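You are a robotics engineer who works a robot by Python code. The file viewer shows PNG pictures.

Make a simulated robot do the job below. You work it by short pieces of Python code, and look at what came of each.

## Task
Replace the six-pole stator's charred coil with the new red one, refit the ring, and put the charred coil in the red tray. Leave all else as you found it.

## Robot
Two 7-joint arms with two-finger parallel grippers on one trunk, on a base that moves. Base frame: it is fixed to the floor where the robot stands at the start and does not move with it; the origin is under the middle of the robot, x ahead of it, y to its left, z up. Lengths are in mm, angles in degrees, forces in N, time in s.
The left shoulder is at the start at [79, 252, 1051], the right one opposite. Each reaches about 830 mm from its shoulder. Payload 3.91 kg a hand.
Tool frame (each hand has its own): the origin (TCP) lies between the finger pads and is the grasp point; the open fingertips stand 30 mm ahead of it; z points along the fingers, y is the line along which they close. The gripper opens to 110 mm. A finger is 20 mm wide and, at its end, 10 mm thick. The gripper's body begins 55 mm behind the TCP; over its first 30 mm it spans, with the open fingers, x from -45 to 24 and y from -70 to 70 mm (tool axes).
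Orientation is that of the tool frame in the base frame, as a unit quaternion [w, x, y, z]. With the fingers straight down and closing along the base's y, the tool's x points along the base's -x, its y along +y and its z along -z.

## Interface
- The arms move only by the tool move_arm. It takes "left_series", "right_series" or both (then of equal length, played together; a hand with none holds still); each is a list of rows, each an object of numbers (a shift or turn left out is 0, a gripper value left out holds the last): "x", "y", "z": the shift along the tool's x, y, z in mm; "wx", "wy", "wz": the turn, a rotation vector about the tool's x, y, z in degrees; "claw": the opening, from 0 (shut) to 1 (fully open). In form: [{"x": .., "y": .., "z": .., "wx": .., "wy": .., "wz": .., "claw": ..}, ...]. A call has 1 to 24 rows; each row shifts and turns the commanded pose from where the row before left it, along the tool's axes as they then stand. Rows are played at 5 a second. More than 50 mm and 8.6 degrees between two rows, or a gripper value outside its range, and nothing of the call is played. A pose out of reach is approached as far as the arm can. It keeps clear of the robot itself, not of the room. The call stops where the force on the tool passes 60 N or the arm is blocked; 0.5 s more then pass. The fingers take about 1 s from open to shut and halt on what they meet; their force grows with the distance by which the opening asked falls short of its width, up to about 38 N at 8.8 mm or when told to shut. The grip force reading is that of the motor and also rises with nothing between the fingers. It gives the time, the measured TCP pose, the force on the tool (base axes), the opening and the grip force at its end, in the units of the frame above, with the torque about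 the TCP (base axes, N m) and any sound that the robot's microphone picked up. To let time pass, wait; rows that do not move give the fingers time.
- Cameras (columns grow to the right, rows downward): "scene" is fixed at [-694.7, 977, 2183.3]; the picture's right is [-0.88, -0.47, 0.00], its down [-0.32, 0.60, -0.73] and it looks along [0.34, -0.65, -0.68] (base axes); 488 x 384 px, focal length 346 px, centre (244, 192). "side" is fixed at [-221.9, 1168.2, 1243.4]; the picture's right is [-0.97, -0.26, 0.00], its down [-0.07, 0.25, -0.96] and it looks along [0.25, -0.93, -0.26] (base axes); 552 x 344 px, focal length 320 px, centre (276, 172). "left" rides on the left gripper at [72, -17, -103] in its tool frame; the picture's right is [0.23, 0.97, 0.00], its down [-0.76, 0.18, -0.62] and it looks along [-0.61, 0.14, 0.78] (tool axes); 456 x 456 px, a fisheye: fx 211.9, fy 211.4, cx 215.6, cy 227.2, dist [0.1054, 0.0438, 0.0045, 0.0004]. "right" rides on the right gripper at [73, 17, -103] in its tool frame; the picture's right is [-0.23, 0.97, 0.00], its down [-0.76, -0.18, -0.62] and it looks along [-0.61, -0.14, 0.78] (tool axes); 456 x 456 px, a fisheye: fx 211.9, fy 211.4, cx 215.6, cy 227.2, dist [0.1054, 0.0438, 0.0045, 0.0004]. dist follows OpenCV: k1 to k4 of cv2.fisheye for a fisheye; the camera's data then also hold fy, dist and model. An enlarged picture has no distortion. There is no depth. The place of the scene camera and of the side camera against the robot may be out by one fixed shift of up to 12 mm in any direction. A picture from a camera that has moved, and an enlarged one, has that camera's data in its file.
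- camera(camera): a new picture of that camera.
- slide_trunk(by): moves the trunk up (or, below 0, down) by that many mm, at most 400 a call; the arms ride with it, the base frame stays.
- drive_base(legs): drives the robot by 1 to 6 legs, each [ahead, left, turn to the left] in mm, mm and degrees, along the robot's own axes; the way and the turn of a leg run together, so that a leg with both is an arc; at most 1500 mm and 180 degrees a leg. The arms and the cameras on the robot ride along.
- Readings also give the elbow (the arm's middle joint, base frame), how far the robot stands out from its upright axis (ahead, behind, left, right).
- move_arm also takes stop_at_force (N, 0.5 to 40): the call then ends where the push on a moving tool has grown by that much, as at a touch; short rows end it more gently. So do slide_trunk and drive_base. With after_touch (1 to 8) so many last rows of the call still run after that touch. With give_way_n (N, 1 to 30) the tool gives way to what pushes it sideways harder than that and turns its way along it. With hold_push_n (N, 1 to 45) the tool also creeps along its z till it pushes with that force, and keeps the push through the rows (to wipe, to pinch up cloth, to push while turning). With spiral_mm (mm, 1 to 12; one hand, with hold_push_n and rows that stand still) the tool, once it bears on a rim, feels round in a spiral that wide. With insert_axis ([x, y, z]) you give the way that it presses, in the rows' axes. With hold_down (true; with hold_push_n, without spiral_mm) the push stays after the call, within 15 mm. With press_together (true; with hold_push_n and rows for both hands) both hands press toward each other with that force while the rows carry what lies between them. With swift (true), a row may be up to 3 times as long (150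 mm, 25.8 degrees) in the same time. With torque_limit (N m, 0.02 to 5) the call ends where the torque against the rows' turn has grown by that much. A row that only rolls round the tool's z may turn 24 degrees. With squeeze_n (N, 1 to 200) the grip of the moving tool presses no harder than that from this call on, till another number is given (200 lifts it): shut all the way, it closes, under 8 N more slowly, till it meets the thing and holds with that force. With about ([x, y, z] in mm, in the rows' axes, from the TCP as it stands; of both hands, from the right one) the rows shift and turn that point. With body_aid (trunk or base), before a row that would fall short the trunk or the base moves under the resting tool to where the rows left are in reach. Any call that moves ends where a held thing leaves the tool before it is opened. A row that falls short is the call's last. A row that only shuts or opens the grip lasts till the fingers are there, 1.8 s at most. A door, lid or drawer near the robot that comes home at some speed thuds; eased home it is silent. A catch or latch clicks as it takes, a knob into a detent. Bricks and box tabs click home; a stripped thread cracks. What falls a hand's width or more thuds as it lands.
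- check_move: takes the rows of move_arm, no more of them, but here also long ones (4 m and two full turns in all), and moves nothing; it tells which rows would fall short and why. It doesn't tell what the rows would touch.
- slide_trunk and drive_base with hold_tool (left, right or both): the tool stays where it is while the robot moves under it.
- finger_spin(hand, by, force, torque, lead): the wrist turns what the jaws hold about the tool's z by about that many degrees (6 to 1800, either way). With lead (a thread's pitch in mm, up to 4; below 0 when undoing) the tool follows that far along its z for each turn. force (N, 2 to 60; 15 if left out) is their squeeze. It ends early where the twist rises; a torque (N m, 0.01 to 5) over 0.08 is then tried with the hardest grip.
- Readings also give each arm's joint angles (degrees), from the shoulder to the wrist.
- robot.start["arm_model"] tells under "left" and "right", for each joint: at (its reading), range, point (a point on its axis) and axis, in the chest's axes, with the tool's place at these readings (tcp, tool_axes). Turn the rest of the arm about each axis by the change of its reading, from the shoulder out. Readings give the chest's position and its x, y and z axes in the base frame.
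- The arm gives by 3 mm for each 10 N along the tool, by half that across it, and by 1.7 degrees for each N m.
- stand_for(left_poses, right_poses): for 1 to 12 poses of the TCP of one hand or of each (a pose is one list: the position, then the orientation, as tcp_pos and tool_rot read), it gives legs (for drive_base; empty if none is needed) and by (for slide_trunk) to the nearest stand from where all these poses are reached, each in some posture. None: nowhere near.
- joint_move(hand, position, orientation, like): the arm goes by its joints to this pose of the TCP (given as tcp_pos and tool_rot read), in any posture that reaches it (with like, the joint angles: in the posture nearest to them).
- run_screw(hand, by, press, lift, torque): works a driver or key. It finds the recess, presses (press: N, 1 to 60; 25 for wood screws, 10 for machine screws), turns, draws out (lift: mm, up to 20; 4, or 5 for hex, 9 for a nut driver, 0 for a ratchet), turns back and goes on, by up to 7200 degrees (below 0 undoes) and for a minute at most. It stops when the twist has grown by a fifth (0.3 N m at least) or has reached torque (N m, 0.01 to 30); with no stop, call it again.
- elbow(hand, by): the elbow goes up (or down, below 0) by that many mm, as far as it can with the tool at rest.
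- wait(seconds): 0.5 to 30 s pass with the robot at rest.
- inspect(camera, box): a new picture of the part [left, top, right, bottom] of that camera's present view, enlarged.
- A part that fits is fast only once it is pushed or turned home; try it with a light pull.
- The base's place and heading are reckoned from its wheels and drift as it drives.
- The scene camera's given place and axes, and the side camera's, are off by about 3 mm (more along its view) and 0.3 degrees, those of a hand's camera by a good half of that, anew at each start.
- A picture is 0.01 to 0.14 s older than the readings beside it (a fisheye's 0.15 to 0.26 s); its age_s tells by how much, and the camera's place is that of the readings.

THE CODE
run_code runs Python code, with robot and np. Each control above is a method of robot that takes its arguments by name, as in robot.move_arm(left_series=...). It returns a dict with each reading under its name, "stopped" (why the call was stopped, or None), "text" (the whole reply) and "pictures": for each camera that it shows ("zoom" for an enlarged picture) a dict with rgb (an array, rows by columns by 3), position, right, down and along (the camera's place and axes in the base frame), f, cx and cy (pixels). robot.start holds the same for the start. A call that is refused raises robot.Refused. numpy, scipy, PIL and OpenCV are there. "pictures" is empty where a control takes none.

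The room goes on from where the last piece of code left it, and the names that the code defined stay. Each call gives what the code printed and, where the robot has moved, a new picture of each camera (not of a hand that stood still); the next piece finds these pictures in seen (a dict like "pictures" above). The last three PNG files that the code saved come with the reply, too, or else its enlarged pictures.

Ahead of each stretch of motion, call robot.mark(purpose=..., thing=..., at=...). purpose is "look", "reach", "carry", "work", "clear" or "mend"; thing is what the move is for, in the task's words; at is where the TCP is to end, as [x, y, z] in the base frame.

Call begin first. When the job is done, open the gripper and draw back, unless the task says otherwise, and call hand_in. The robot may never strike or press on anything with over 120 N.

Request:
begin()

```text
The code runs in /workdir/runs/start0.
time_s: 0.0
left_tcp_pos: [480.6, 388.6, 1043.8]
left_tool_rot: [0.0, 0.0, 1.0, 0.001]
left_force: [-1.0, 0.4, 0.3]
left_moment: [0.02, 0.02, -0.02]
left_finger_gap: 109.9
left_finger_force: 0.1
left_joint angles: [2.8, 124.2, 40.9, 98.8, 119.6, -90.8, 29.3]
left_elbow: [200.2, 514.3, 1217.3]
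right_tcp_pos: [363.4, -33.7, 1071.2]
right_tool_rot: [0.0, 0.001, 1.0, 0.001]
right_force: [0.8, 0.7, 0.4]
right_moment: [0.01, 0.0, 0.0]
right_finger_gap: 109.9
right_finger_force: 0.0
right_joint angles: [133.5, 14.3, -62.1, 110.2, -68.2, 114.0, -76.8]
right_elbow: [400.2, -312.9, 1125.9]
trunk travel left (down, up): [-313.0, 201.0]
robot x, y, heading: [-5.5, 2.8, 0.1]
stands out: [531.0, 314.0, 596.0, 375.0]
chest position: [60.7, -0.3, 1062.8]
chest axes: [[0.8395, 0.0, -0.5434], [0.0, 1.0, 0.0], [0.5434, 0.0, 0.8395]]
at 0 s; pictures: scene, right, left, side
```

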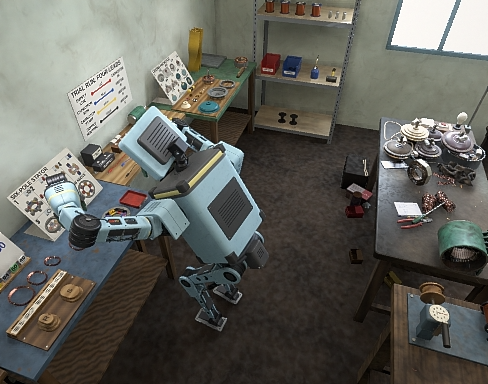

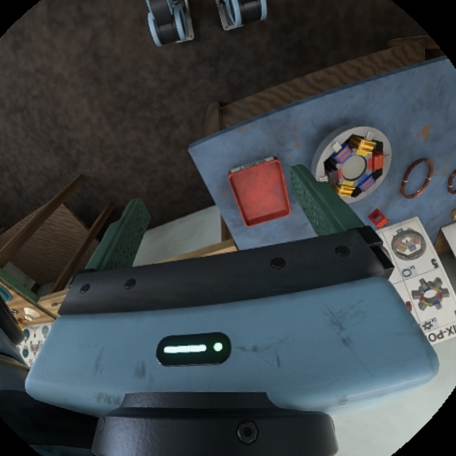

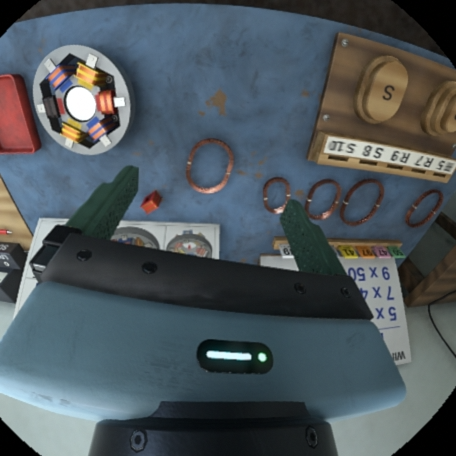

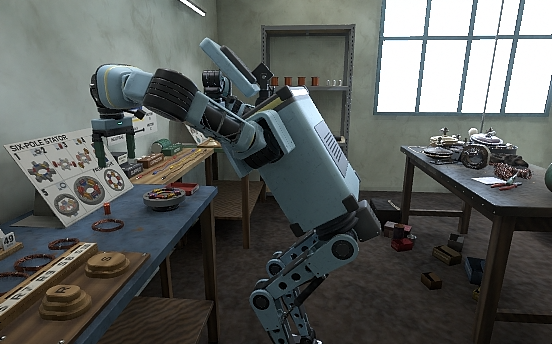

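```python
from PIL import Image
import numpy as np
def save(p,name):
    Image.fromarray(np.asarray(p['rgb']).astype(np.uint8)).save(name)
print(robot.start.keys())
print(robot.start['pictures']['left'].keys())
z1=robot.inspect(camera='side',box=[0,120,140,230]); print(z1['text'])
z2=robot.inspect(camera='left',box=[20,35,145,160])
z3=robot.inspect(camera='right',box=[300,115,400,215])
for i,z in enumerate([z1,z2,z3]):
    p=z['pictures']['zoom']; print({k:v for k,v in p.items() if k!='rgb'}, p['rgb'].shape)
    save(p,f'z{i}.png')
```

```text
dict_keys(['stopped', 'text', 'time_s', 'left_tcp_pos', 'left_tool_rot', 'left_force', 'left_moment', 'left_finger_gap', 'left_finger_force', 'left_joint angles', 'left_elbow', 'right_tcp_pos', 'right_tool_rot', 'right_force', 'right_moment', 'right_finger_gap', 'right_finger_force', 'right_joint angles', 'right_elbow', 'trunk travel left (down, up)', 'robot x, y, heading', 'stands out', 'chest position', 'chest axes', 'pictures', 'arm_model'])
dict_keys(['position', 'right', 'down', 'along', 'f', 'cx', 'cy', 'fy', 'dist', 'model', 'age_s', 'rgb'])
3.13 times; it has an f, cx and cy of its own
{'position': array([-221.9, 1168.2, 1243.4]), 'right': array([-0.9651, -0.2621,  0.    ]), 'down': array([-0.0691,  0.2543, -0.9647]), 'along': array([ 0.2528, -0.9309, -0.2635]), 'f': 1002.0, 'cx': 863.1, 'cy': 162.6, 'age_s': 0.032} (344, 552, 3)
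{'position': array([ 408. ,  370.6, 1148.3]), 'right': array([-2.284e-01,  9.736e-01,  4.000e-04]), 'down': array([0.7606, 0.1781, 0.6243]), 'along': array([ 0.6077,  0.1429, -0.7812]), 'f': 454.9, 'cx': 614.9, 'cy': 606.6, 'age_s': 0.204} (456, 456, 3)
{'position': array([ 291.4,  -15.9, 1174. ]), 'right': array([0.229 , 0.9735, 0.0018]), 'down': array([ 0.7613, -0.1802,  0.6228]), 'along': array([ 0.6066, -0.1413, -0.7824]), 'f': 665.1, 'cx': -275.0, 'cy': 470.5, 'age_s': 0.181} (456, 456, 3)
at 0 s; pictures: z0.png, z1.png, z2.png
```

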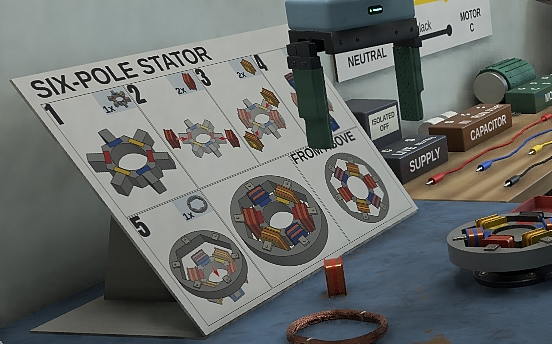

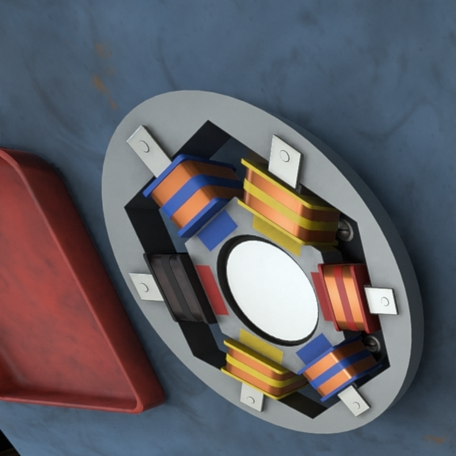

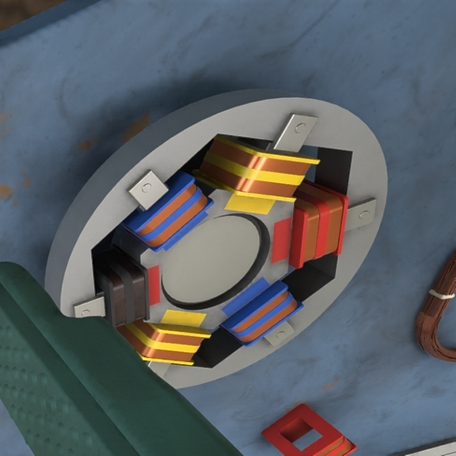

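```python
def zoom(cam,box,name=None,up=1):
    z=robot.inspect(camera=cam,box=box)
    p=z['pictures']['zoom']
    if name:
        im=Image.fromarray(np.asarray(p['rgb']).astype(np.uint8))
        if up!=1: im=im.resize((int(im.width*up),int(im.height*up)),Image.LANCZOS)
        im.save(name)
    return p
a=zoom('side',[8,135,100,193],'z0.png',2)
b=zoom('side',[30,163,122,221],'z1.png',2)
c=zoom('side',[100,165,205,230],'z2.png',2)
```

```text
at 0 s; pictures: z0.png, z1.png, z2.png
```

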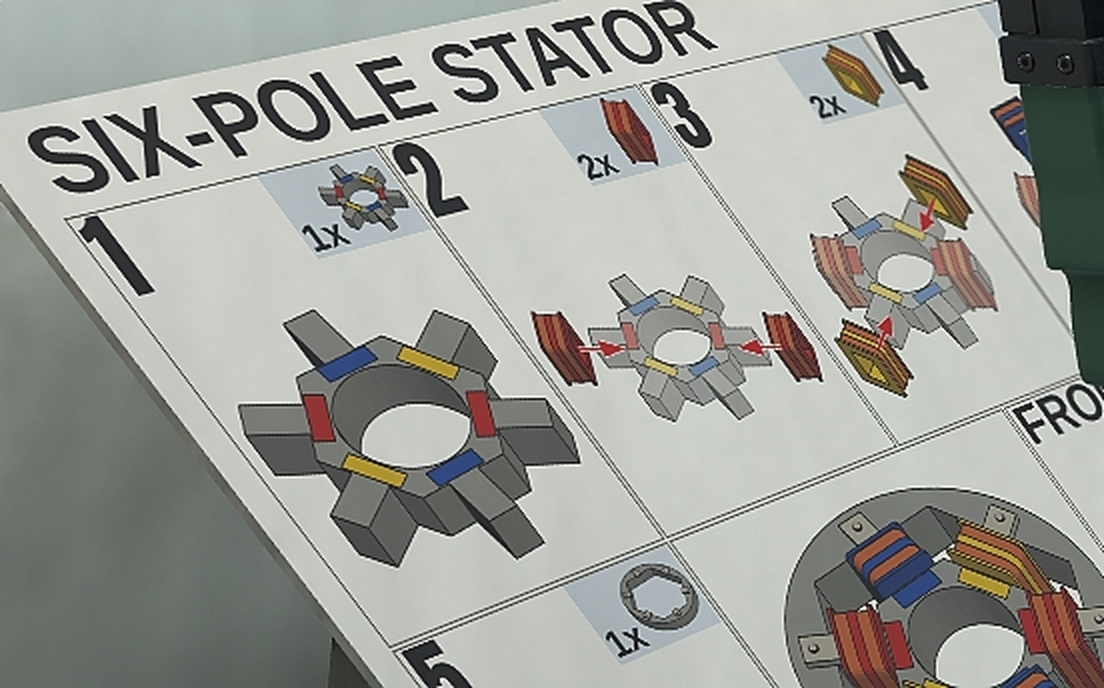

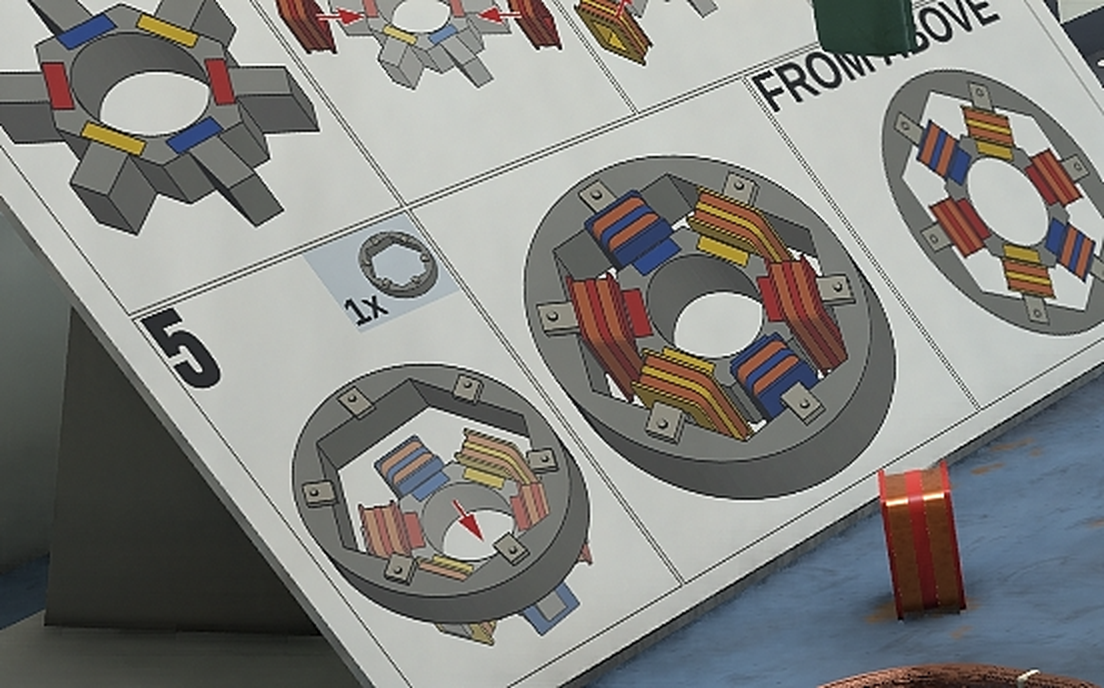

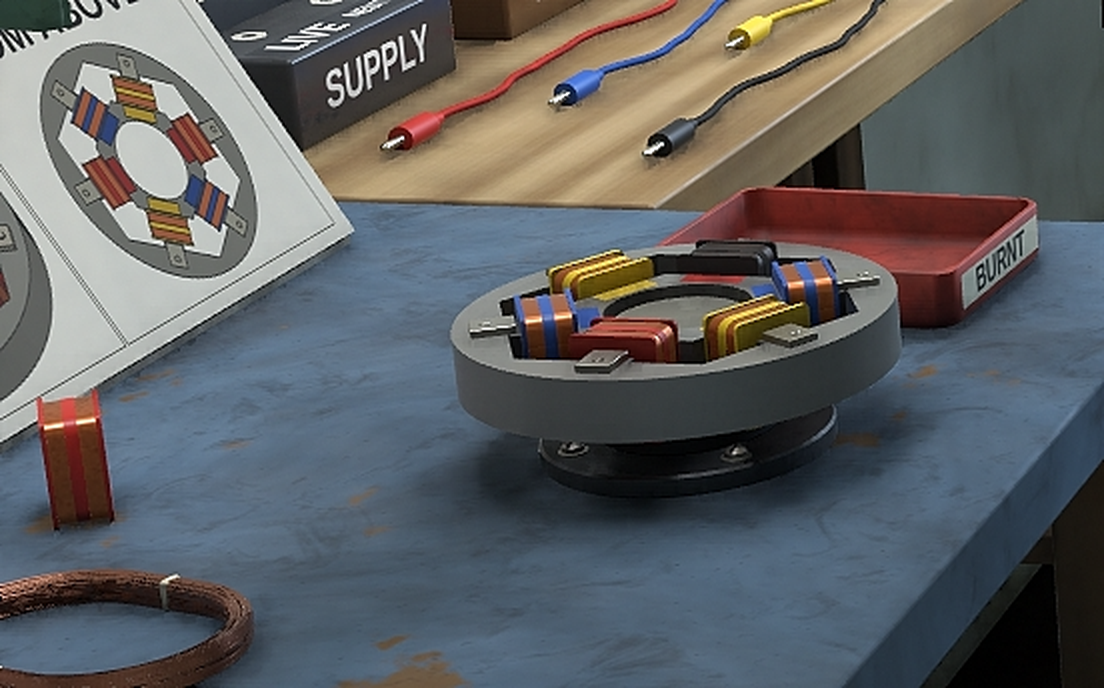

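```python
import cv2
from scipy.spatial.transform import Rotation as Rot
from scipy.optimize import least_squares
def ray(p,u,v):
    if 'dist' in p and p.get('dist') is not None:
        K=np.array([[p['f'],0,p['cx']],[0,p.get('fy',p['f']),p['cy']],[0,0,1.]])
        xy=cv2.fisheye.undistortPoints(np.array([[[u,v]]],float),K,np.array(p['dist'],float))[0,0]
    else:
        xy=[(u-p['cx'])/p['f'],(v-p['cy'])/p['f']]
    d=np.array(p['right'])*xy[0]+np.array(p['down'])*xy[1]+np.array(p['along'])
    return np.array(p['position'],float),d/np.linalg.norm(d)
def proj(p,P):
    P=np.atleast_2d(np.array(P,float))-np.array(p['position'])
    X=P@np.array(p['right']);Y=P@np.array(p['down']);Z=P@np.array(p['along'])
    if 'dist' in p and p.get('dist') is not None:
        r=np.hypot(X,Y);th=np.arctan2(r,Z);k=p['dist']
        td=th*(1+k[0]*th**2+k[1]*th**4+k[2]*th**6+k[3]*th**8)
        s=td/np.maximum(r,1e-9)
        return np.stack([p['f']*X*s+p['cx'],p.get('fy',p['f'])*Y*s+p['cy']],1)
    return np.stack([p['f']*X/Z+p['cx'],p['f']*Y/Z+p['cy']],1)
def tri(obs):
    A=np.zeros((3,3));b=np.zeros(3);rs=[]
    for p,u,v in obs:
        o,d=ray(p,u,v);M=np.eye(3)-np.outer(d,d);A+=M;b+=M@o;rs.append((o,M))
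    X=np.linalg.solve(A,b)
    return X,[round(float(np.linalg.norm(M@(X-o))),2) for o,M in rs]
def onz(p,u,v,z):
    o,d=ray(p,u,v);return o+d*(z-o[2])/d[2]
L1=zoom('left',[28,40,140,158],'z0.png',2)
R1=zoom('right',[305,118,398,211],'z1.png',2)
S1=zoom('scene',[85,180,155,235],'z2.png',2)
Sd1=c
```

```text
at 0 s; pictures: z0.png, z1.png, z2.png
```

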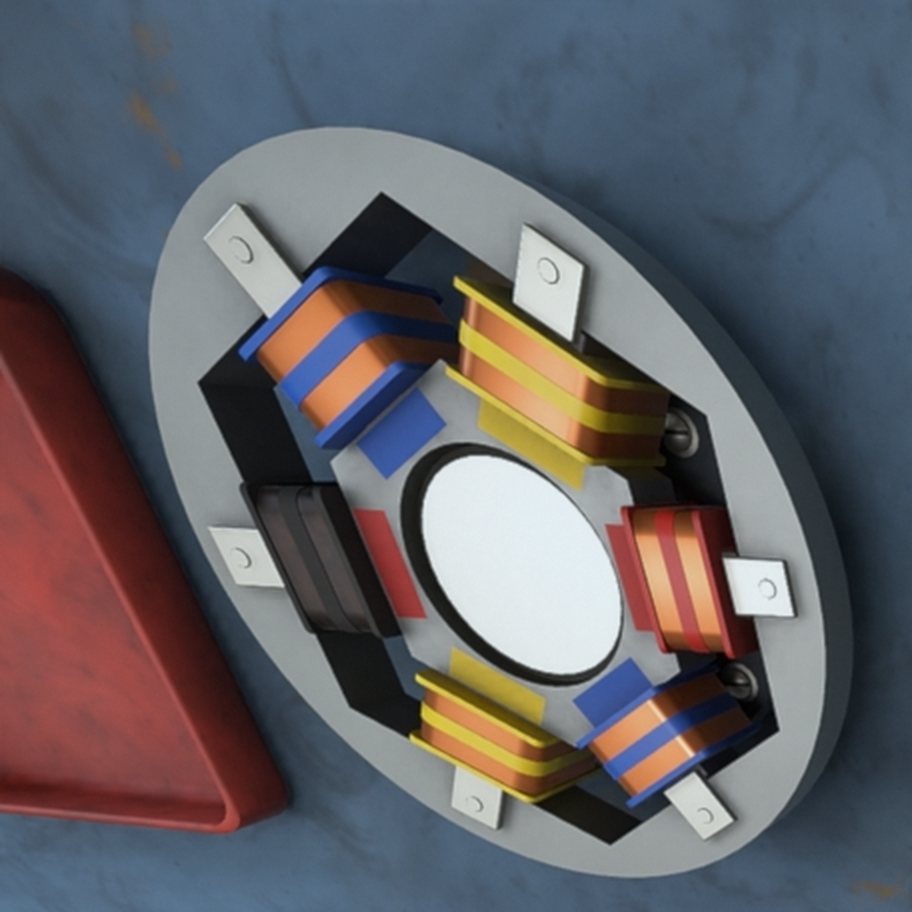

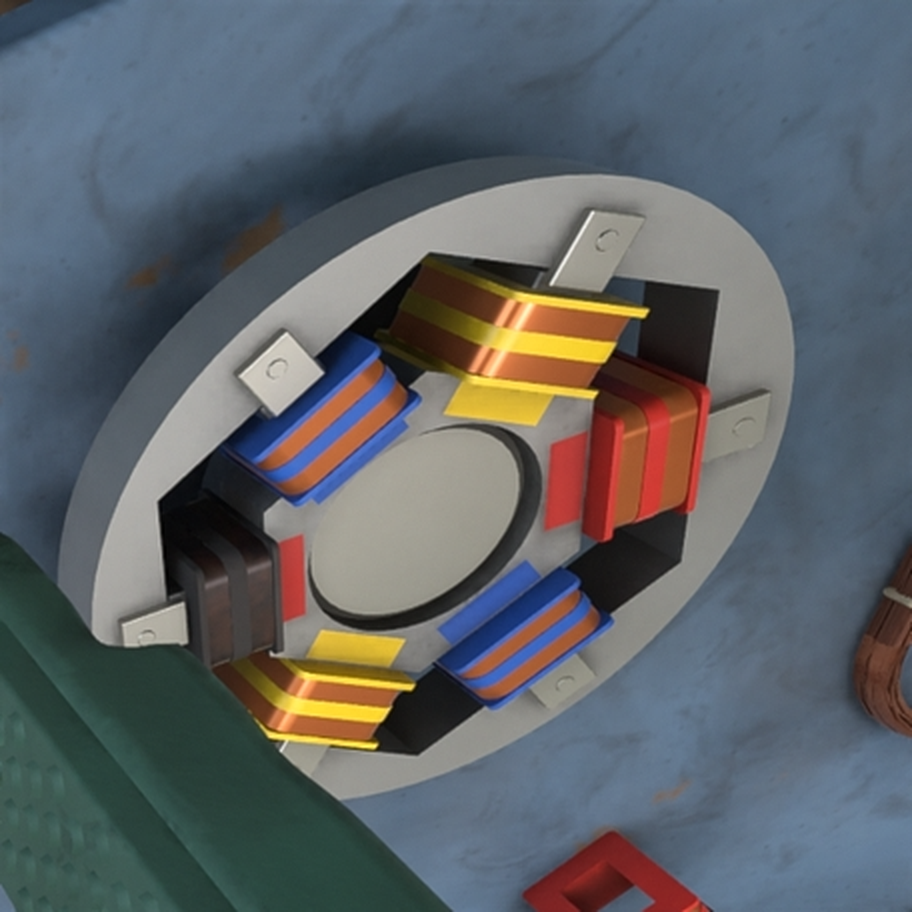

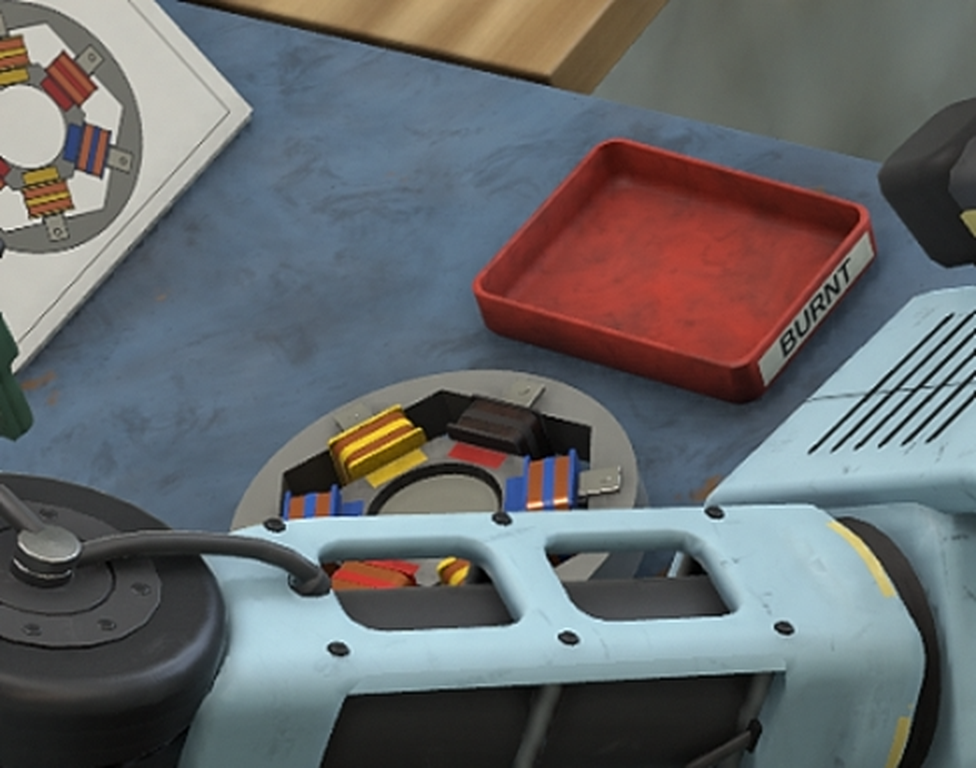

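```python
np.set_printoptions(precision=2,suppress=True)
def T(*obs,up=2):
    return tri([(p,u/up,v/up) for p,u,v in obs])
riv={'bn':[(L1,241,249),(R1,277,369)],'yn':[(L1,547,270),(R1,607,240)],'r':[(L1,767,588),(R1,745,427)],'bf':[(L1,706,815),(R1,566,684)],'ch':[(L1,241,559),(R1,147,637)]}
for k,o in riv.items():
    X,e=T(*o);print(k,X,e,proj(Sd1,X)*2,proj(S1,X)*2)
hexc={'bn-yn':[(L1,381,192),(R1,430,252)],'yn-r':[(L1,706,414),(R1,719,290)],'r-bf':[(L1,778,729),(R1,682,561)],'bf-yf':[(L1,611,845),(R1,418,756)],'ch-bn':[(L1,198,383),(R1,159,500)]}
for k,o in hexc.items():
    X,e=T(*o);print(k,X,e)
for k,o in {'redlabel_ch a':[(L1,383,511),(R1,304,535)],'b':[(L1,427,618),(R1,305,614)],'bluefar':[(L1,631,658),(R1,527,561)],'bf2':[(L1,573,702),(R1,439,629)],'yf':[(L1,453,648),(R1,320,630)],'yf2':[(L1,546,700),(R1,406,639)],'yn':[(L1,477,428),(R1,444,413)],'yn2':[(L1,582,489),(R1,541,426)]}.items():
    X,e=T(*o);print(k,X,e)
```

```text
bn [423.02 153.11 854.01] [0.47, 0.47] [[858.92 278.79]] [[630.35 496.1 ]]
yn [411.78 214.73 853.88] [0.45, 0.45] [[791.52 337.93]] [[539.72 614.42]]
r [459.79 255.56 853.73] [0.47, 0.47] [[596.37 365.55]] [[362.55 642.16]]
bf [519.03 234.72 853.56] [0.59, 0.59] [[483.3  330.11]] [[283.84 549.44]]
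ch [482.21 132.16 854.07] [1.03, 1.03] [[746.66 247.54]] [[549.17 408.19]]
bn-yn [407.17 182.1  850.6 ] [0.54, 0.54]
yn-r [428.96 243.17 850.21] [0.39, 0.39]
r-bf [492.59 254.77 850.58] [0.64, 0.64]
bf-yf [535.04 205.65 850.32] [0.69, 0.69]
ch-bn [449.02 132.93 850.77] [0.81, 0.81]
redlabel_ch a [465.   166.46 851.25] [0.62, 0.62]
b [486.32 170.24 850.8 ] [0.74, 0.74]
bluefar [484.02 219.   850.77] [0.59, 0.59]
bf2 [497.99 202.59 850.9 ] [0.83, 0.83]
yf [491.93 174.71 850.45] [0.86, 0.86]
yf2 [499.21 195.55 850.57] [0.85, 0.85]
yn [443.08 192.11 850.86] [0.87, 0.87]
yn2 [450.08 213.44 851.34] [0.17, 0.17]
at 0 s; pictures: none, as the robot has not moved
```

```python
def ortho(p,z,cx,cy,half,res=0.2,name=None,grid=10):
    n=int(2*half/res)
    # image: up=+x, left=+y
    xs=cx+half-(np.arange(n)+.5)*res; ys=cy+half-(np.arange(n)+.5)*res
    X,Y=np.meshgrid(xs,ys,indexing='ij')
    uv=proj(p,np.stack([X.ravel(),Y.ravel(),np.full(X.size,z)],1))-0.5
    im=cv2.remap(np.asarray(p['rgb']).astype(np.uint8),uv[:,0].reshape(n,n).astype(np.float32),uv[:,1].reshape(n,n).astype(np.float32),cv2.INTER_CUBIC)
    if grid:
        ov=im.copy()
        for x in np.arange(np.ceil((cx-half)/grid)*grid,cx+half,grid):
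            r=int(round((cx+half-x)/res));cv2.line(ov,(0,r),(n,r),(0,255,0),1);cv2.putText(im,str(int(x)),(2,r-2),0,0.4,(255,255,255),1);cv2.putText(ov,str(int(x)),(2,r-2),0,0.4,(255,255,255),1)
        for y in np.arange(np.ceil((cy-half)/grid)*grid,cy+half,grid):
            r=int(round((cy+half-y)/res));cv2.line(ov,(r,0),(r,n),(0,255,0),1);cv2.putText(im,str(int(y)),(r+2,12),0,0.4,(255,255,255),1);cv2.putText(ov,str(int(y)),(r+2,12),0,0.4,(255,255,255),1)
        im=cv2.addWeighted(im,0.78,ov,0.22,0)
    if name: Image.fromarray(im).save(name)
    return im
ortho(L1,850.6,471,194,95,name='z0.png')
L2=zoom('left',[125,175,180,230],'z1.png',2)
R2=zoom('right',[355,195,400,240],'z2.png',2)
```

```text
at 0 s; pictures: z0.png, z1.png, z2.png
```

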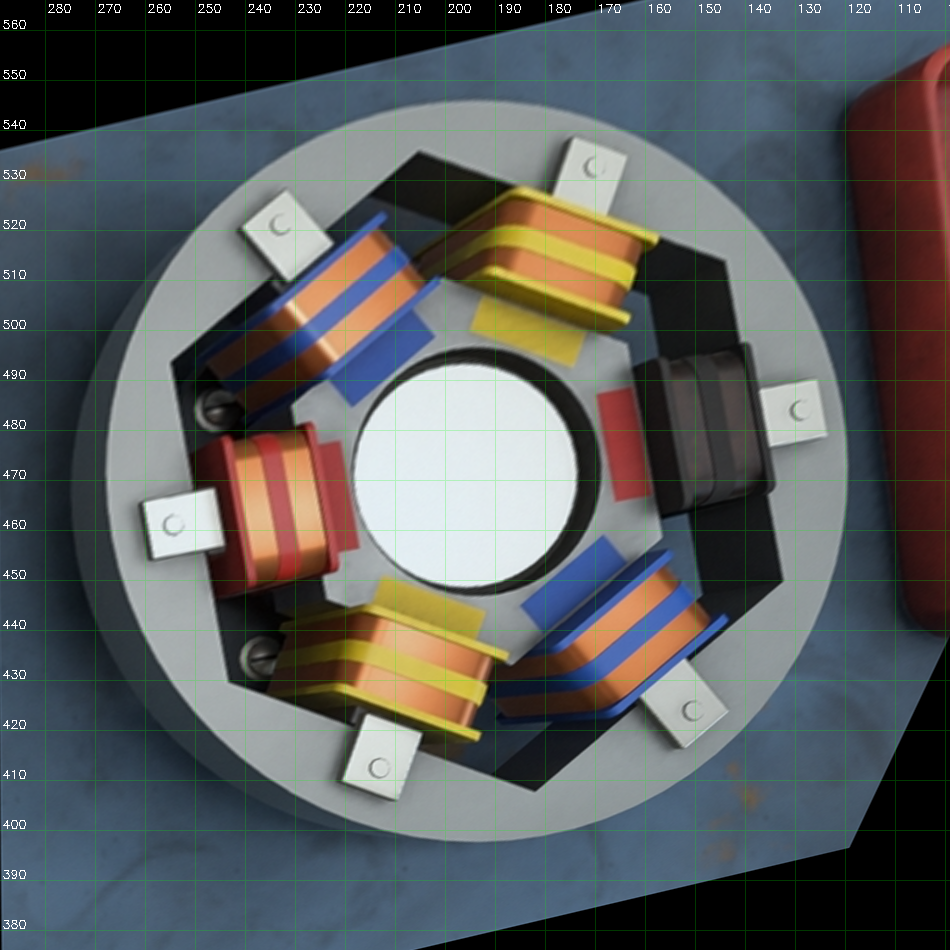

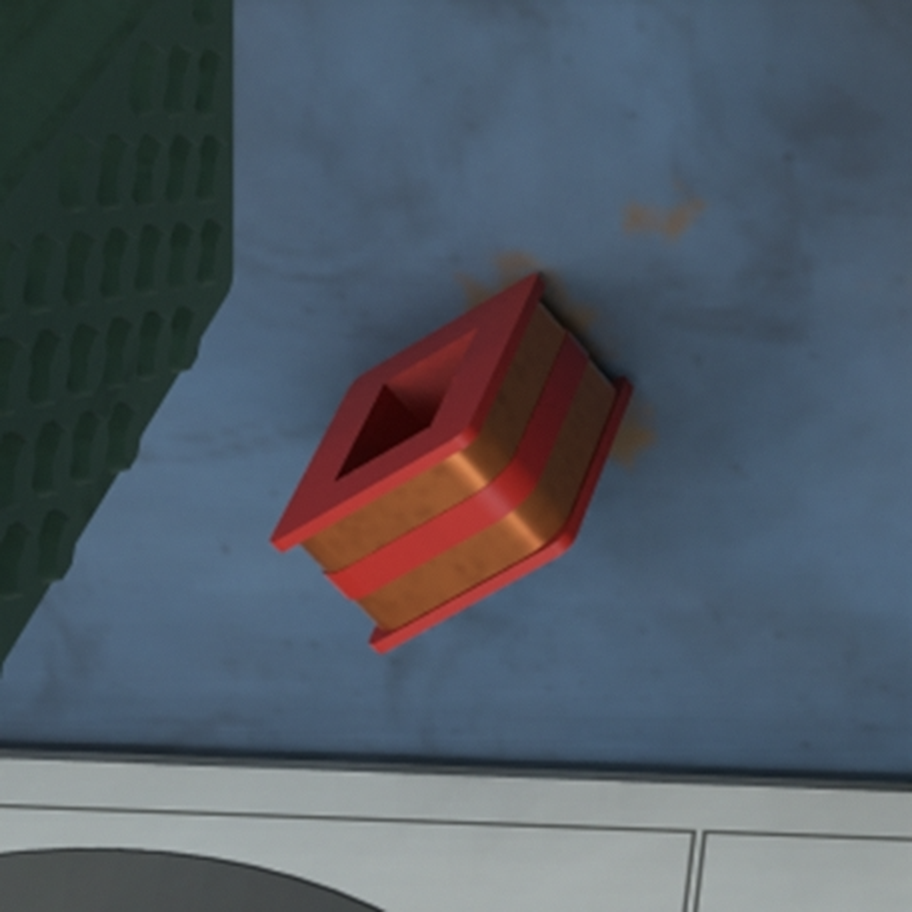

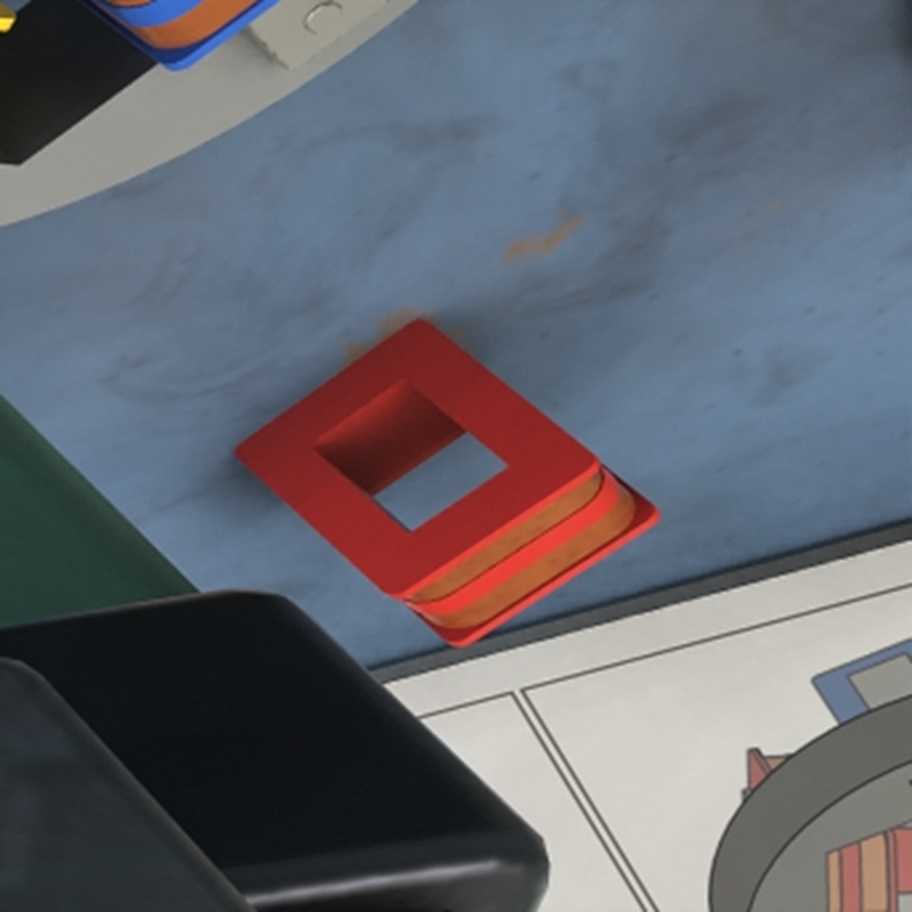

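```python
nc={'top near A':[(L2,467,434),(R2,601,462)],'top far A':[(L2,270,541),(R2,394,601)],'top near B':[(L2,571,545),(R2,663,517)],'top far B':[(L2,381,656),(R2,460,650)],
'bot near A':[(L2,537,270),(R2,421,316)],'bot far A':[(L2,355,380),(R2,233,453)],
'hole bn':[(L2,478,327),(R2,408,379)],'hole bf':[(L2,385,384),(R2,314,446)],'hole tf':[(L2,336,480),(R2,412,531)],'hole tn':[(L2,431,426),(R2,509,465)]}
NC={}
for k,o in nc.items():
    X,e=T(*o);NC[k]=X;print(k,X,e)
# charred coil top corners
for k,o in {'in near':[(L1,339,484),(R1,276,548)],'in far':[(L1,387,638),(R1,283,651)],'out near':[(L1,241,482),(R1,186,570)],
 'red in near':[(L1,621,507),(R1,615,416)],'red in far':[(L1,664,655),(R1,605,539)],'red out far':[(L1,732,657),(R1,696,510)],'red out near':[(L1,702,507),(R1,711,388)]}.items():
    X,e=T(*o);print(k,X,e)
R3=zoom('right',[215,145,305,235],'z0.png',2)
ortho(robot.start['pictures']['left'],800,520,280,300,res=0.6,name='z1.png',grid=50)
ortho(robot.start['pictures']['right'],800,520,130,300,res=0.6,name='z2.png',grid=50)
```

```text
top near A [616.49 306.05 836.  ] [0.8, 0.8]
top far A [636.51 284.53 836.16] [0.39, 0.39]
top near B [629.25 318.19 835.74] [0.58, 0.58]
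top far B [649.92 297.37 835.75] [0.75, 0.75]
bot near A [615.92 305.66 798.84] [0.94, 0.94]
bot far A [636.77 284.48 798.83] [0.73, 0.73]
hole bn [620.98 300.55 806.45] [0.72, 0.72]
hole bf [631.2  290.01 806.67] [0.87, 0.87]
hole tf [631.01 290.05 828.7 ] [0.9, 0.9]
hole tn [621.35 300.44 828.43] [0.87, 0.87]
in near [463.1  159.1  854.21] [1.32, 1.32]
in far [491.68 163.27 856.72] [0.74, 0.74]
out near [465.68 138.8  855.19] [0.78, 0.78]
red in near [449.93 224.81 856.51] [1.12, 1.12]
red in far [479.33 230.57 856.92] [1.09, 1.09]
red out far [475.79 247.67 858.05] [0.89, 0.89]
red out near [446.76 242.96 856.81] [0.14, 0.14]
at 0 s; pictures: z0.png, z1.png, z2.png
```

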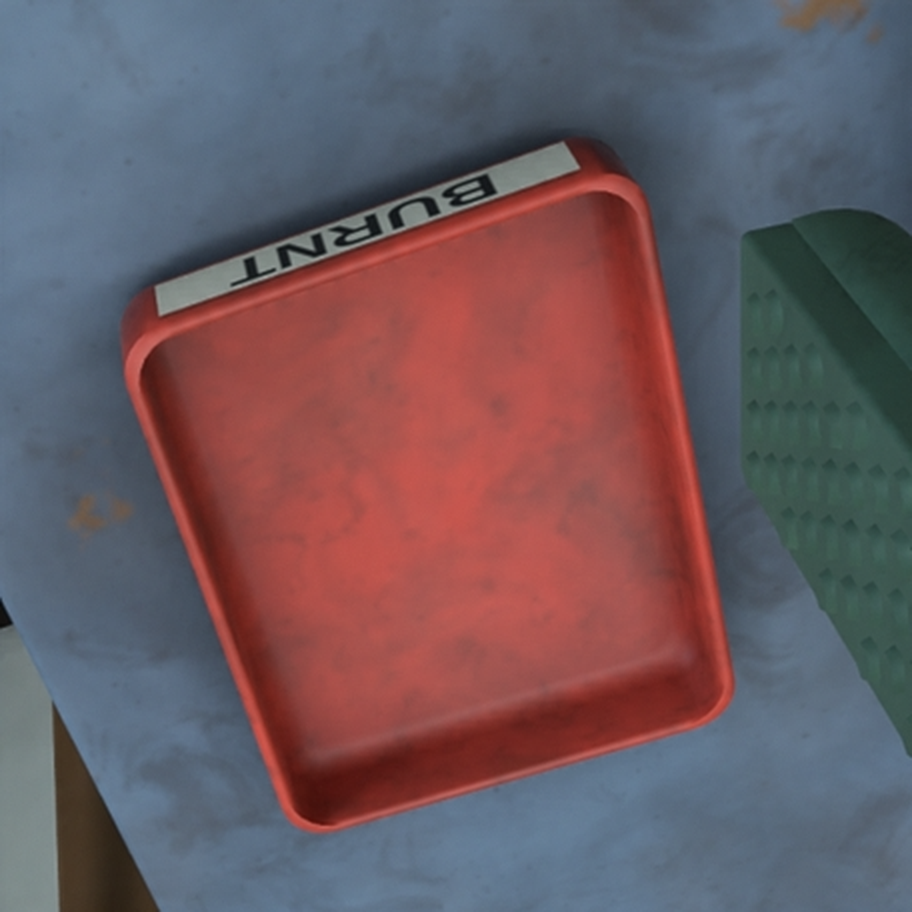

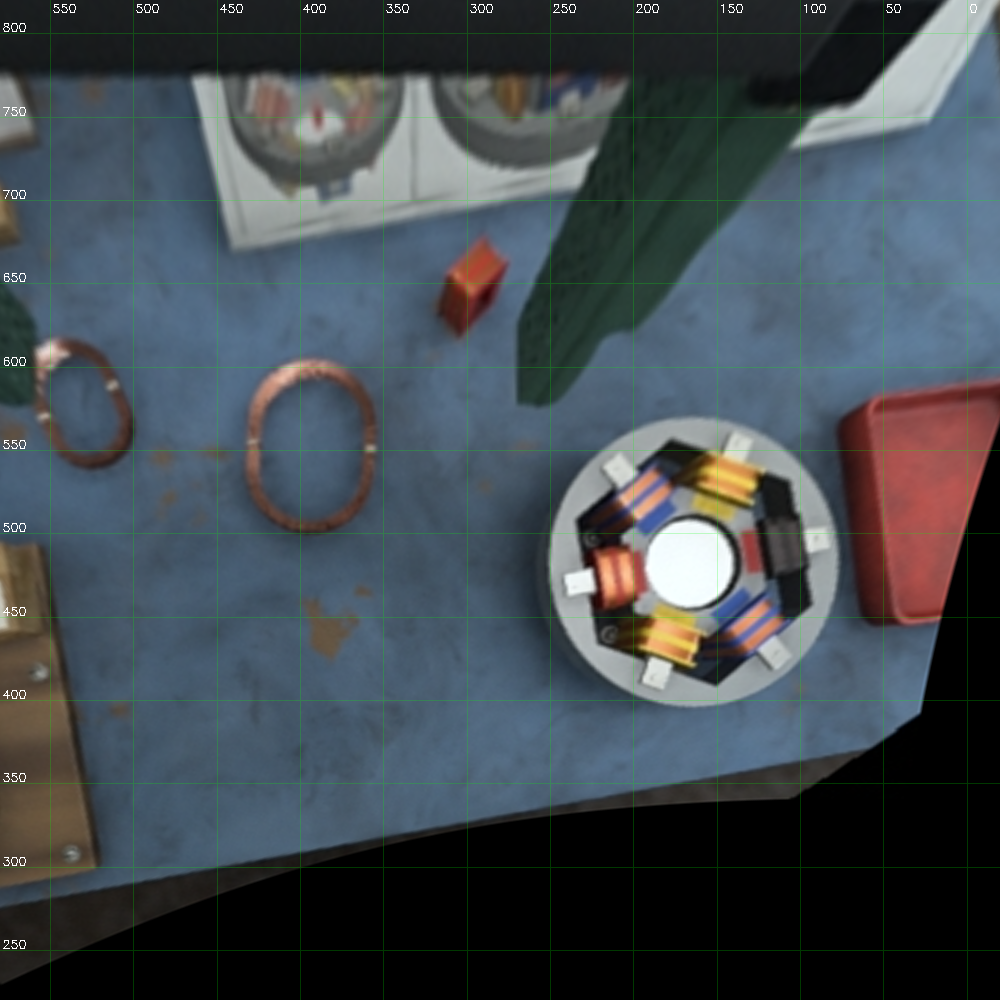

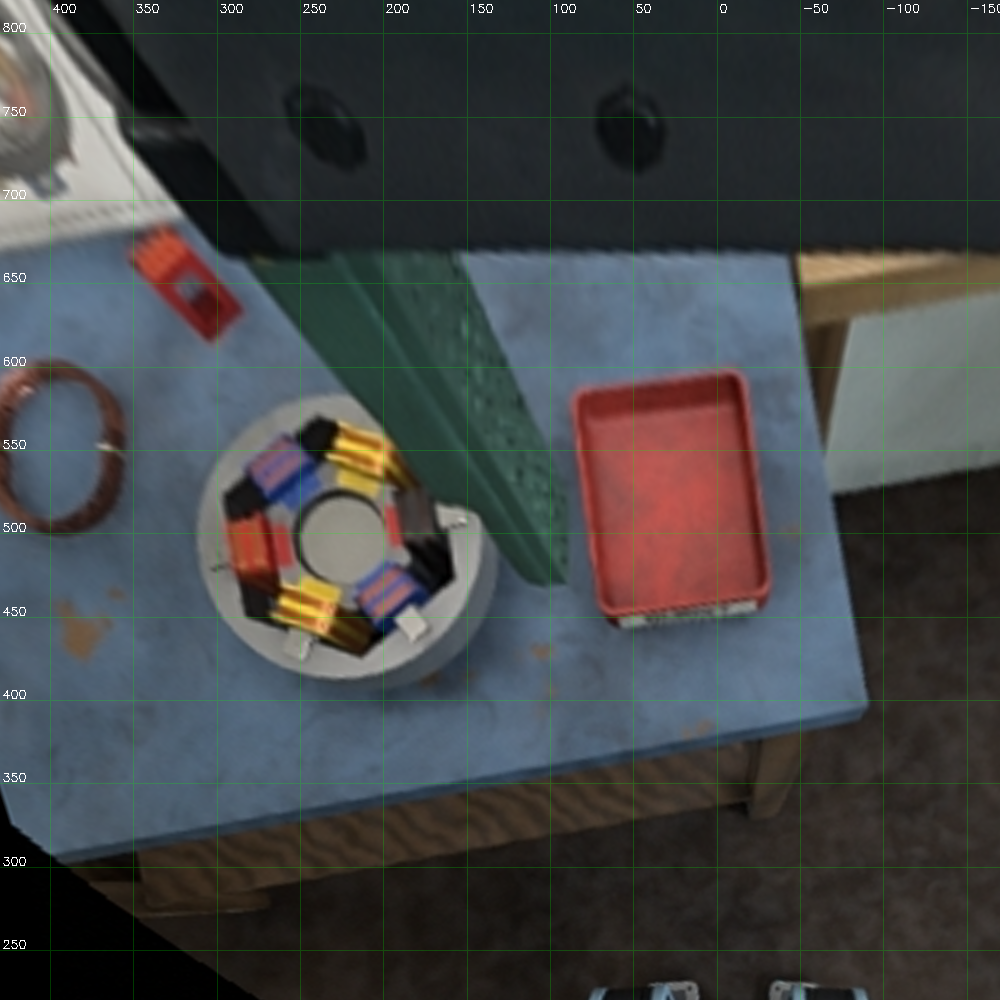

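```python
F1=zoom('side',[70,112,162,170],'z0.png',2)
F2=zoom('side',[60,50,250,170],'z1.png',2)
F3=zoom('right',[50,120,400,300],'z2.png',2)
am=robot.start['arm_model']
print(am)
```

```text
{'left': {'at': [2.81, 124.16, 40.91, 98.79, 119.58, -90.82, 29.34], 'range': [[-66.0, 170.0], [-23.0, 147.0], [-147.0, 147.0], [2.0, 144.0], [-164.0, 164.0], [-115.0, 115.0], [-172.0, 172.0]], 'point': [[20.0, 182.0, 0.0], [20.0, 252.0, 0.0], [17.3, 334.6, 56.0], [32.7, 516.4, 204.0], [106.4, 491.1, 271.0], [257.6, 388.7, 372.5], [287.5, 388.7, 326.4]], 'axis': [[0.0, -1.0, 0.0], [0.9988, 0.0, 0.049], [0.0275, -0.8275, -0.5608], [0.6848, 0.4243, -0.5925], [-0.7239, 0.4898, -0.4859], [-0.4111, -0.8718, -0.2663], [-0.5437, 0.0, 0.8393]], 'slides': [False, False, False, False, False, False, False], 'tcp': [360.9, 388.7, 213.0], 'tool_axes': [[-0.8393, -0.0002, -0.5437], [-0.0002, 1.0, -0.0001], [0.5437, 0.0, -0.8393]]}, 'right': {'at': [133.52, 14.34, -62.1, 110.18, -68.17, 114.03, -76.81], 'range': [[-66.0, 170.0], [-23.0, 147.0], [-147.0, 147.0], [2.0, 144.0], [-164.0, 164.0], [-115.0, 115.0], [-172.0, 172.0]], 'point': [[20.0, -182.0, 0.0], [20.0, -252.0, 0.0], [90.1, -276.7, 66.6], [248.9, -308.7, 236.7], [228.1, -219.4, 283.2], [145.4, -33.7, 331.2], [175.3, -33.6, 285.0]], 'axis': [[0.0, -1.0, 0.0], [0.6886, 0.0, -0.7251], [0.7025, -0.2476, 0.6672], [-0.6926, -0.4533, 0.5611], [-0.3959, 0.8891, 0.2297], [-0.8173, -0.227, -0.5297], [0.5437, 0.0009, -0.8393]], 'slides': [False, False, False, False, False, False, False], 'tcp': [248.7, -33.5, 171.7], 'tool_axes': [[-0.8393, 0.0012, -0.5437], [0.0005, 1.0, 0.0014], [0.5437, 0.0009, -0.8393]]}}
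at 0 s; pictures: z0.png, z1.png, z2.png
```

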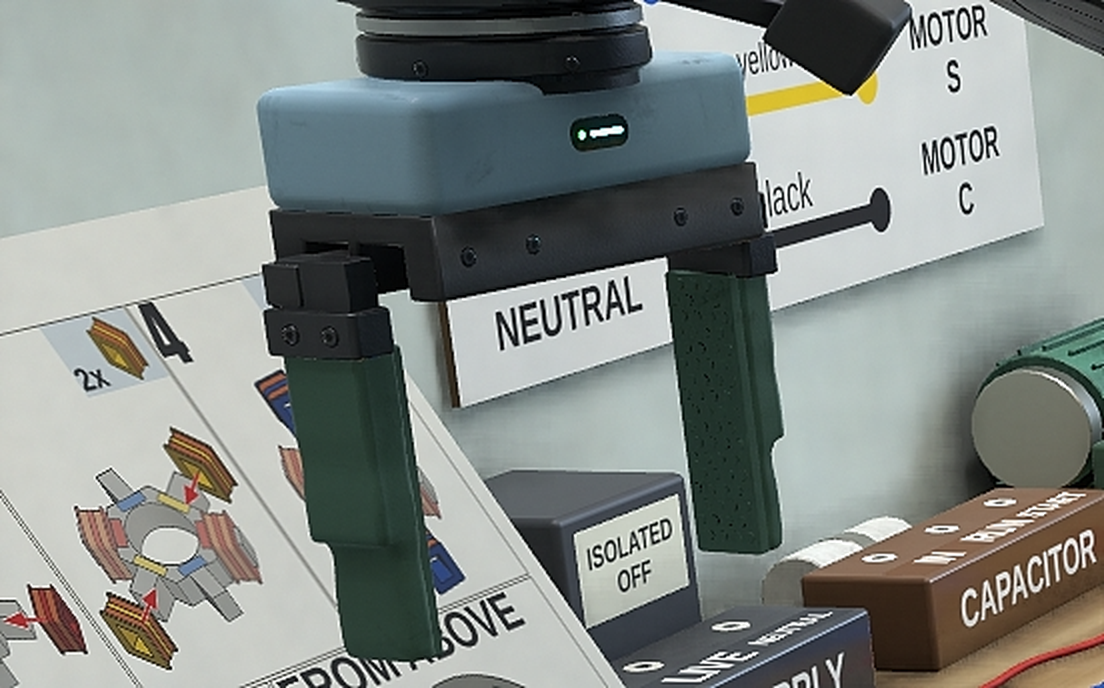

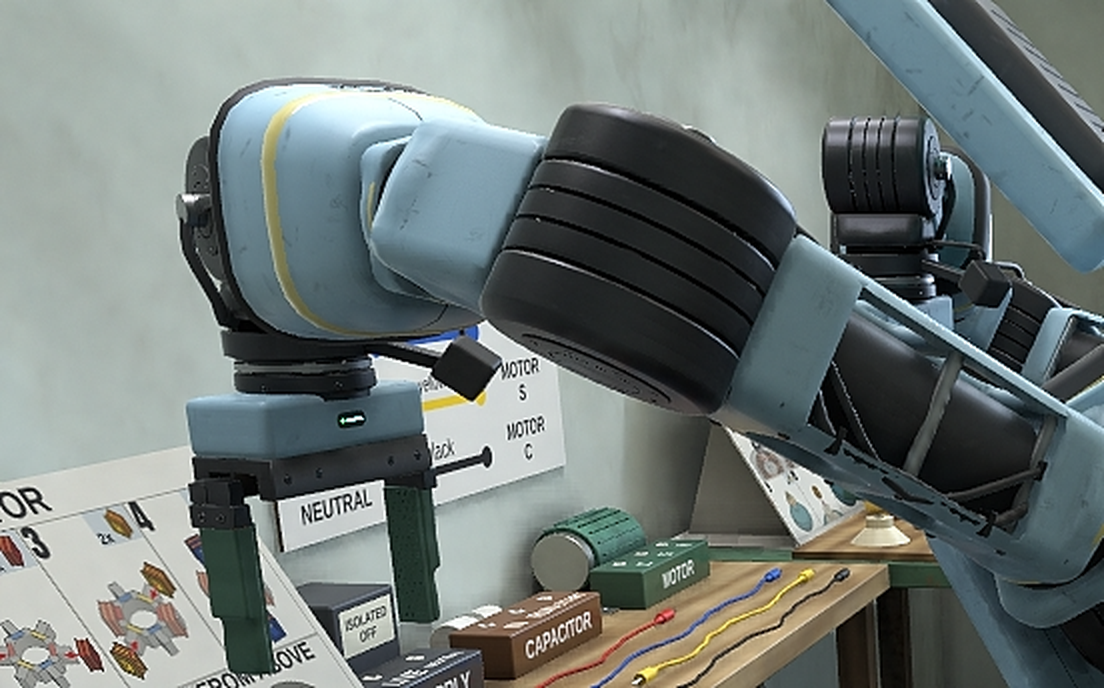

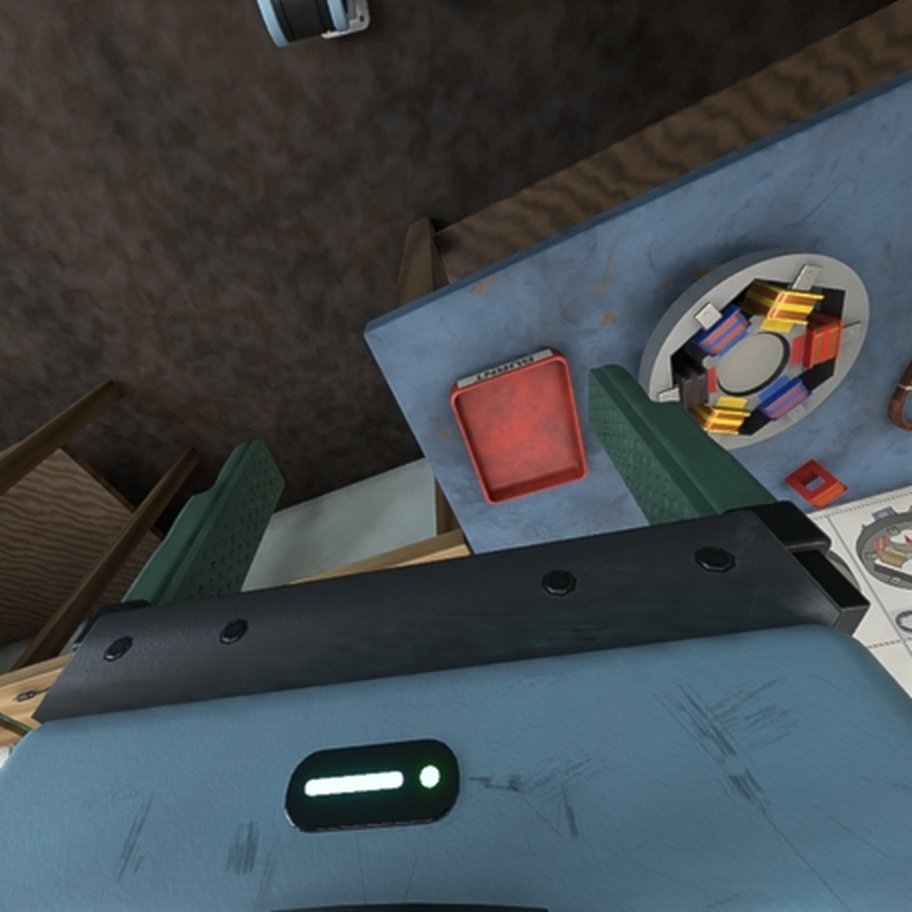

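```python
R0=np.diag([-1.,1,-1])
def Rz(a): return Rot.from_euler('z',a,degrees=True).as_matrix()
def RY(psi): return Rz(psi)@R0
def q2R(q): return Rot.from_quat([q[1],q[2],q[3],q[0]]).as_matrix()
def R2q(R):
    q=Rot.from_matrix(R).as_quat();return [float(q[3]),float(q[0]),float(q[1]),float(q[2])]
last=robot.start
def pose(h,r=None):
    r=r or last
    return np.array(r[h+'_tcp_pos'],float),q2R(r[h+'_tool_rot'])
def rows_from(p,R,pts):
    rows=[]
    for q,Q,c in pts:
        d=R.T@(np.array(q)-p);w=Rot.from_matrix(R.T@Q).as_rotvec(degrees=True)
        r=dict(x=float(d[0]),y=float(d[1]),z=float(d[2]),wx=float(w[0]),wy=float(w[1]),wz=float(w[2]))
        if c is not None:r['claw']=float(c)
        rows.append(r);p=np.array(q,float);R=Q
    return rows
def show(r,hs=('left','right')):
    print('t',r['time_s'],'stopped:',r['stopped'])
    for h in hs:
        p,R=pose(h,r);e=Rot.from_matrix(R@R0).as_euler('xyz',degrees=True)
        print(h,p,'rpy',e,'F',r[h+'_force'],'M',r[h+'_moment'],'gap',r[h+'_finger_gap'],'gf',r[h+'_finger_force'],'q',r[h+'_joint angles'],'elb',r[h+'_elbow'])
    for l in r['text'].split('\n'):
        if not any(l.startswith(s) for s in('left_','right_','time_s','chest axes','stands','trunk tr')):print('  ',l)
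def u(a): return np.array([np.cos(np.radians(a)),np.sin(np.radians(a)),0])
C=np.array([471.,193.9,0]);A=-79.7
Z=lambda z:np.array([0,0,z],float)
p,R=pose('right')
g=C+66.6*u(A-30)
print(robot.check_move(right_series=rows_from(p,R,[(g+Z(930),RY(-19.7),None),(g+Z(862),RY(-19.7),None),(g+Z(930),RY(-19.7),None),([440,-200,980],RY(-19.7),None)]))['text'])
p,R=pose('left')
cc=C+46*u(A)
for psi in (100.3,-79.7):
    print(psi,robot.check_move(left_series=rows_from(p,R,[(cc+Z(930),RY(psi),None),(cc+Z(860),RY(psi),None),(cc+30*u(A)+Z(860),RY(psi),None),([510,25,880],RY(psi),None),([510,25,840],RY(psi),None),([510,25,930],RY(psi),None),([633,301,930],RY(44),None),([633,301,838],RY(44),None),([633,301,930],RY(44),None),(cc+30*u(A)+Z(930),RY(psi),None),(cc+30*u(A)+Z(860),RY(psi),None),(cc+Z(860),RY(psi),None)]))['text'])
# finger features in tool frame
def tool_plane(pic,h,uv,axis,val,r=None,up=2):
    p,R=pose(h,r);o,d=ray(pic,uv[0]/up,uv[1]/up);o=R.T@(o-p);d=R.T@d
    return o+d*(val-o[axis])/d[axis]
for uv in [(700,548),(760,553),(670,272),(738,278)]: print(uv,tool_plane(F1,'left',uv,1,-55))
for uv in [(783,437),(779,548),(773,460)]: print(uv,tool_plane(F1,'left',uv,1,-66))
for uv in [(312,540),(375,545),(345,655),(415,659)]: print(uv,tool_plane(F1,'left',uv,1,68))
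```

```text
every row is in reach
100.3 left hand would fall short: row 3, 4, 5, 6, 7, 10, 11 (row 3: joint 2, 7 at its end (1 is at the shoulder); short by 11.0 mm and 0.0 degrees; another posture of the arm reaches the last pose; with body_aid the robot looks for a place from which the rows are in reach)
-79.7 left hand would fall short: row 3, 4, 5, 6, 7, 10, 11 (row 3: joint 2 at its end (1 is at the shoulder); short by 3.0 mm and 0.0 degrees; another posture of the arm reaches the last pose; with body_aid the robot looks for a place from which the rows are in reach)
(700, 548) [ -9.06 -55.    25.83]
(760, 553) [  9.72 -55.    26.07]
(670, 272) [ -7.85 -55.   -48.37]
(738, 278) [ 13.   -55.   -47.63]
(783, 437) [ 12.19 -66.    -3.36]
(779, 548) [  6.83 -66.    27.27]
(773, 460) [  8.19 -66.     3.09]
(312, 540) [-12.58  68.    -2.63]
(375, 545) [ 5.34 68.   -2.48]
(345, 655) [-7.99 68.   25.02]
(415, 659) [12.08 68.   24.64]
at 0 s; pictures: scene, side
```

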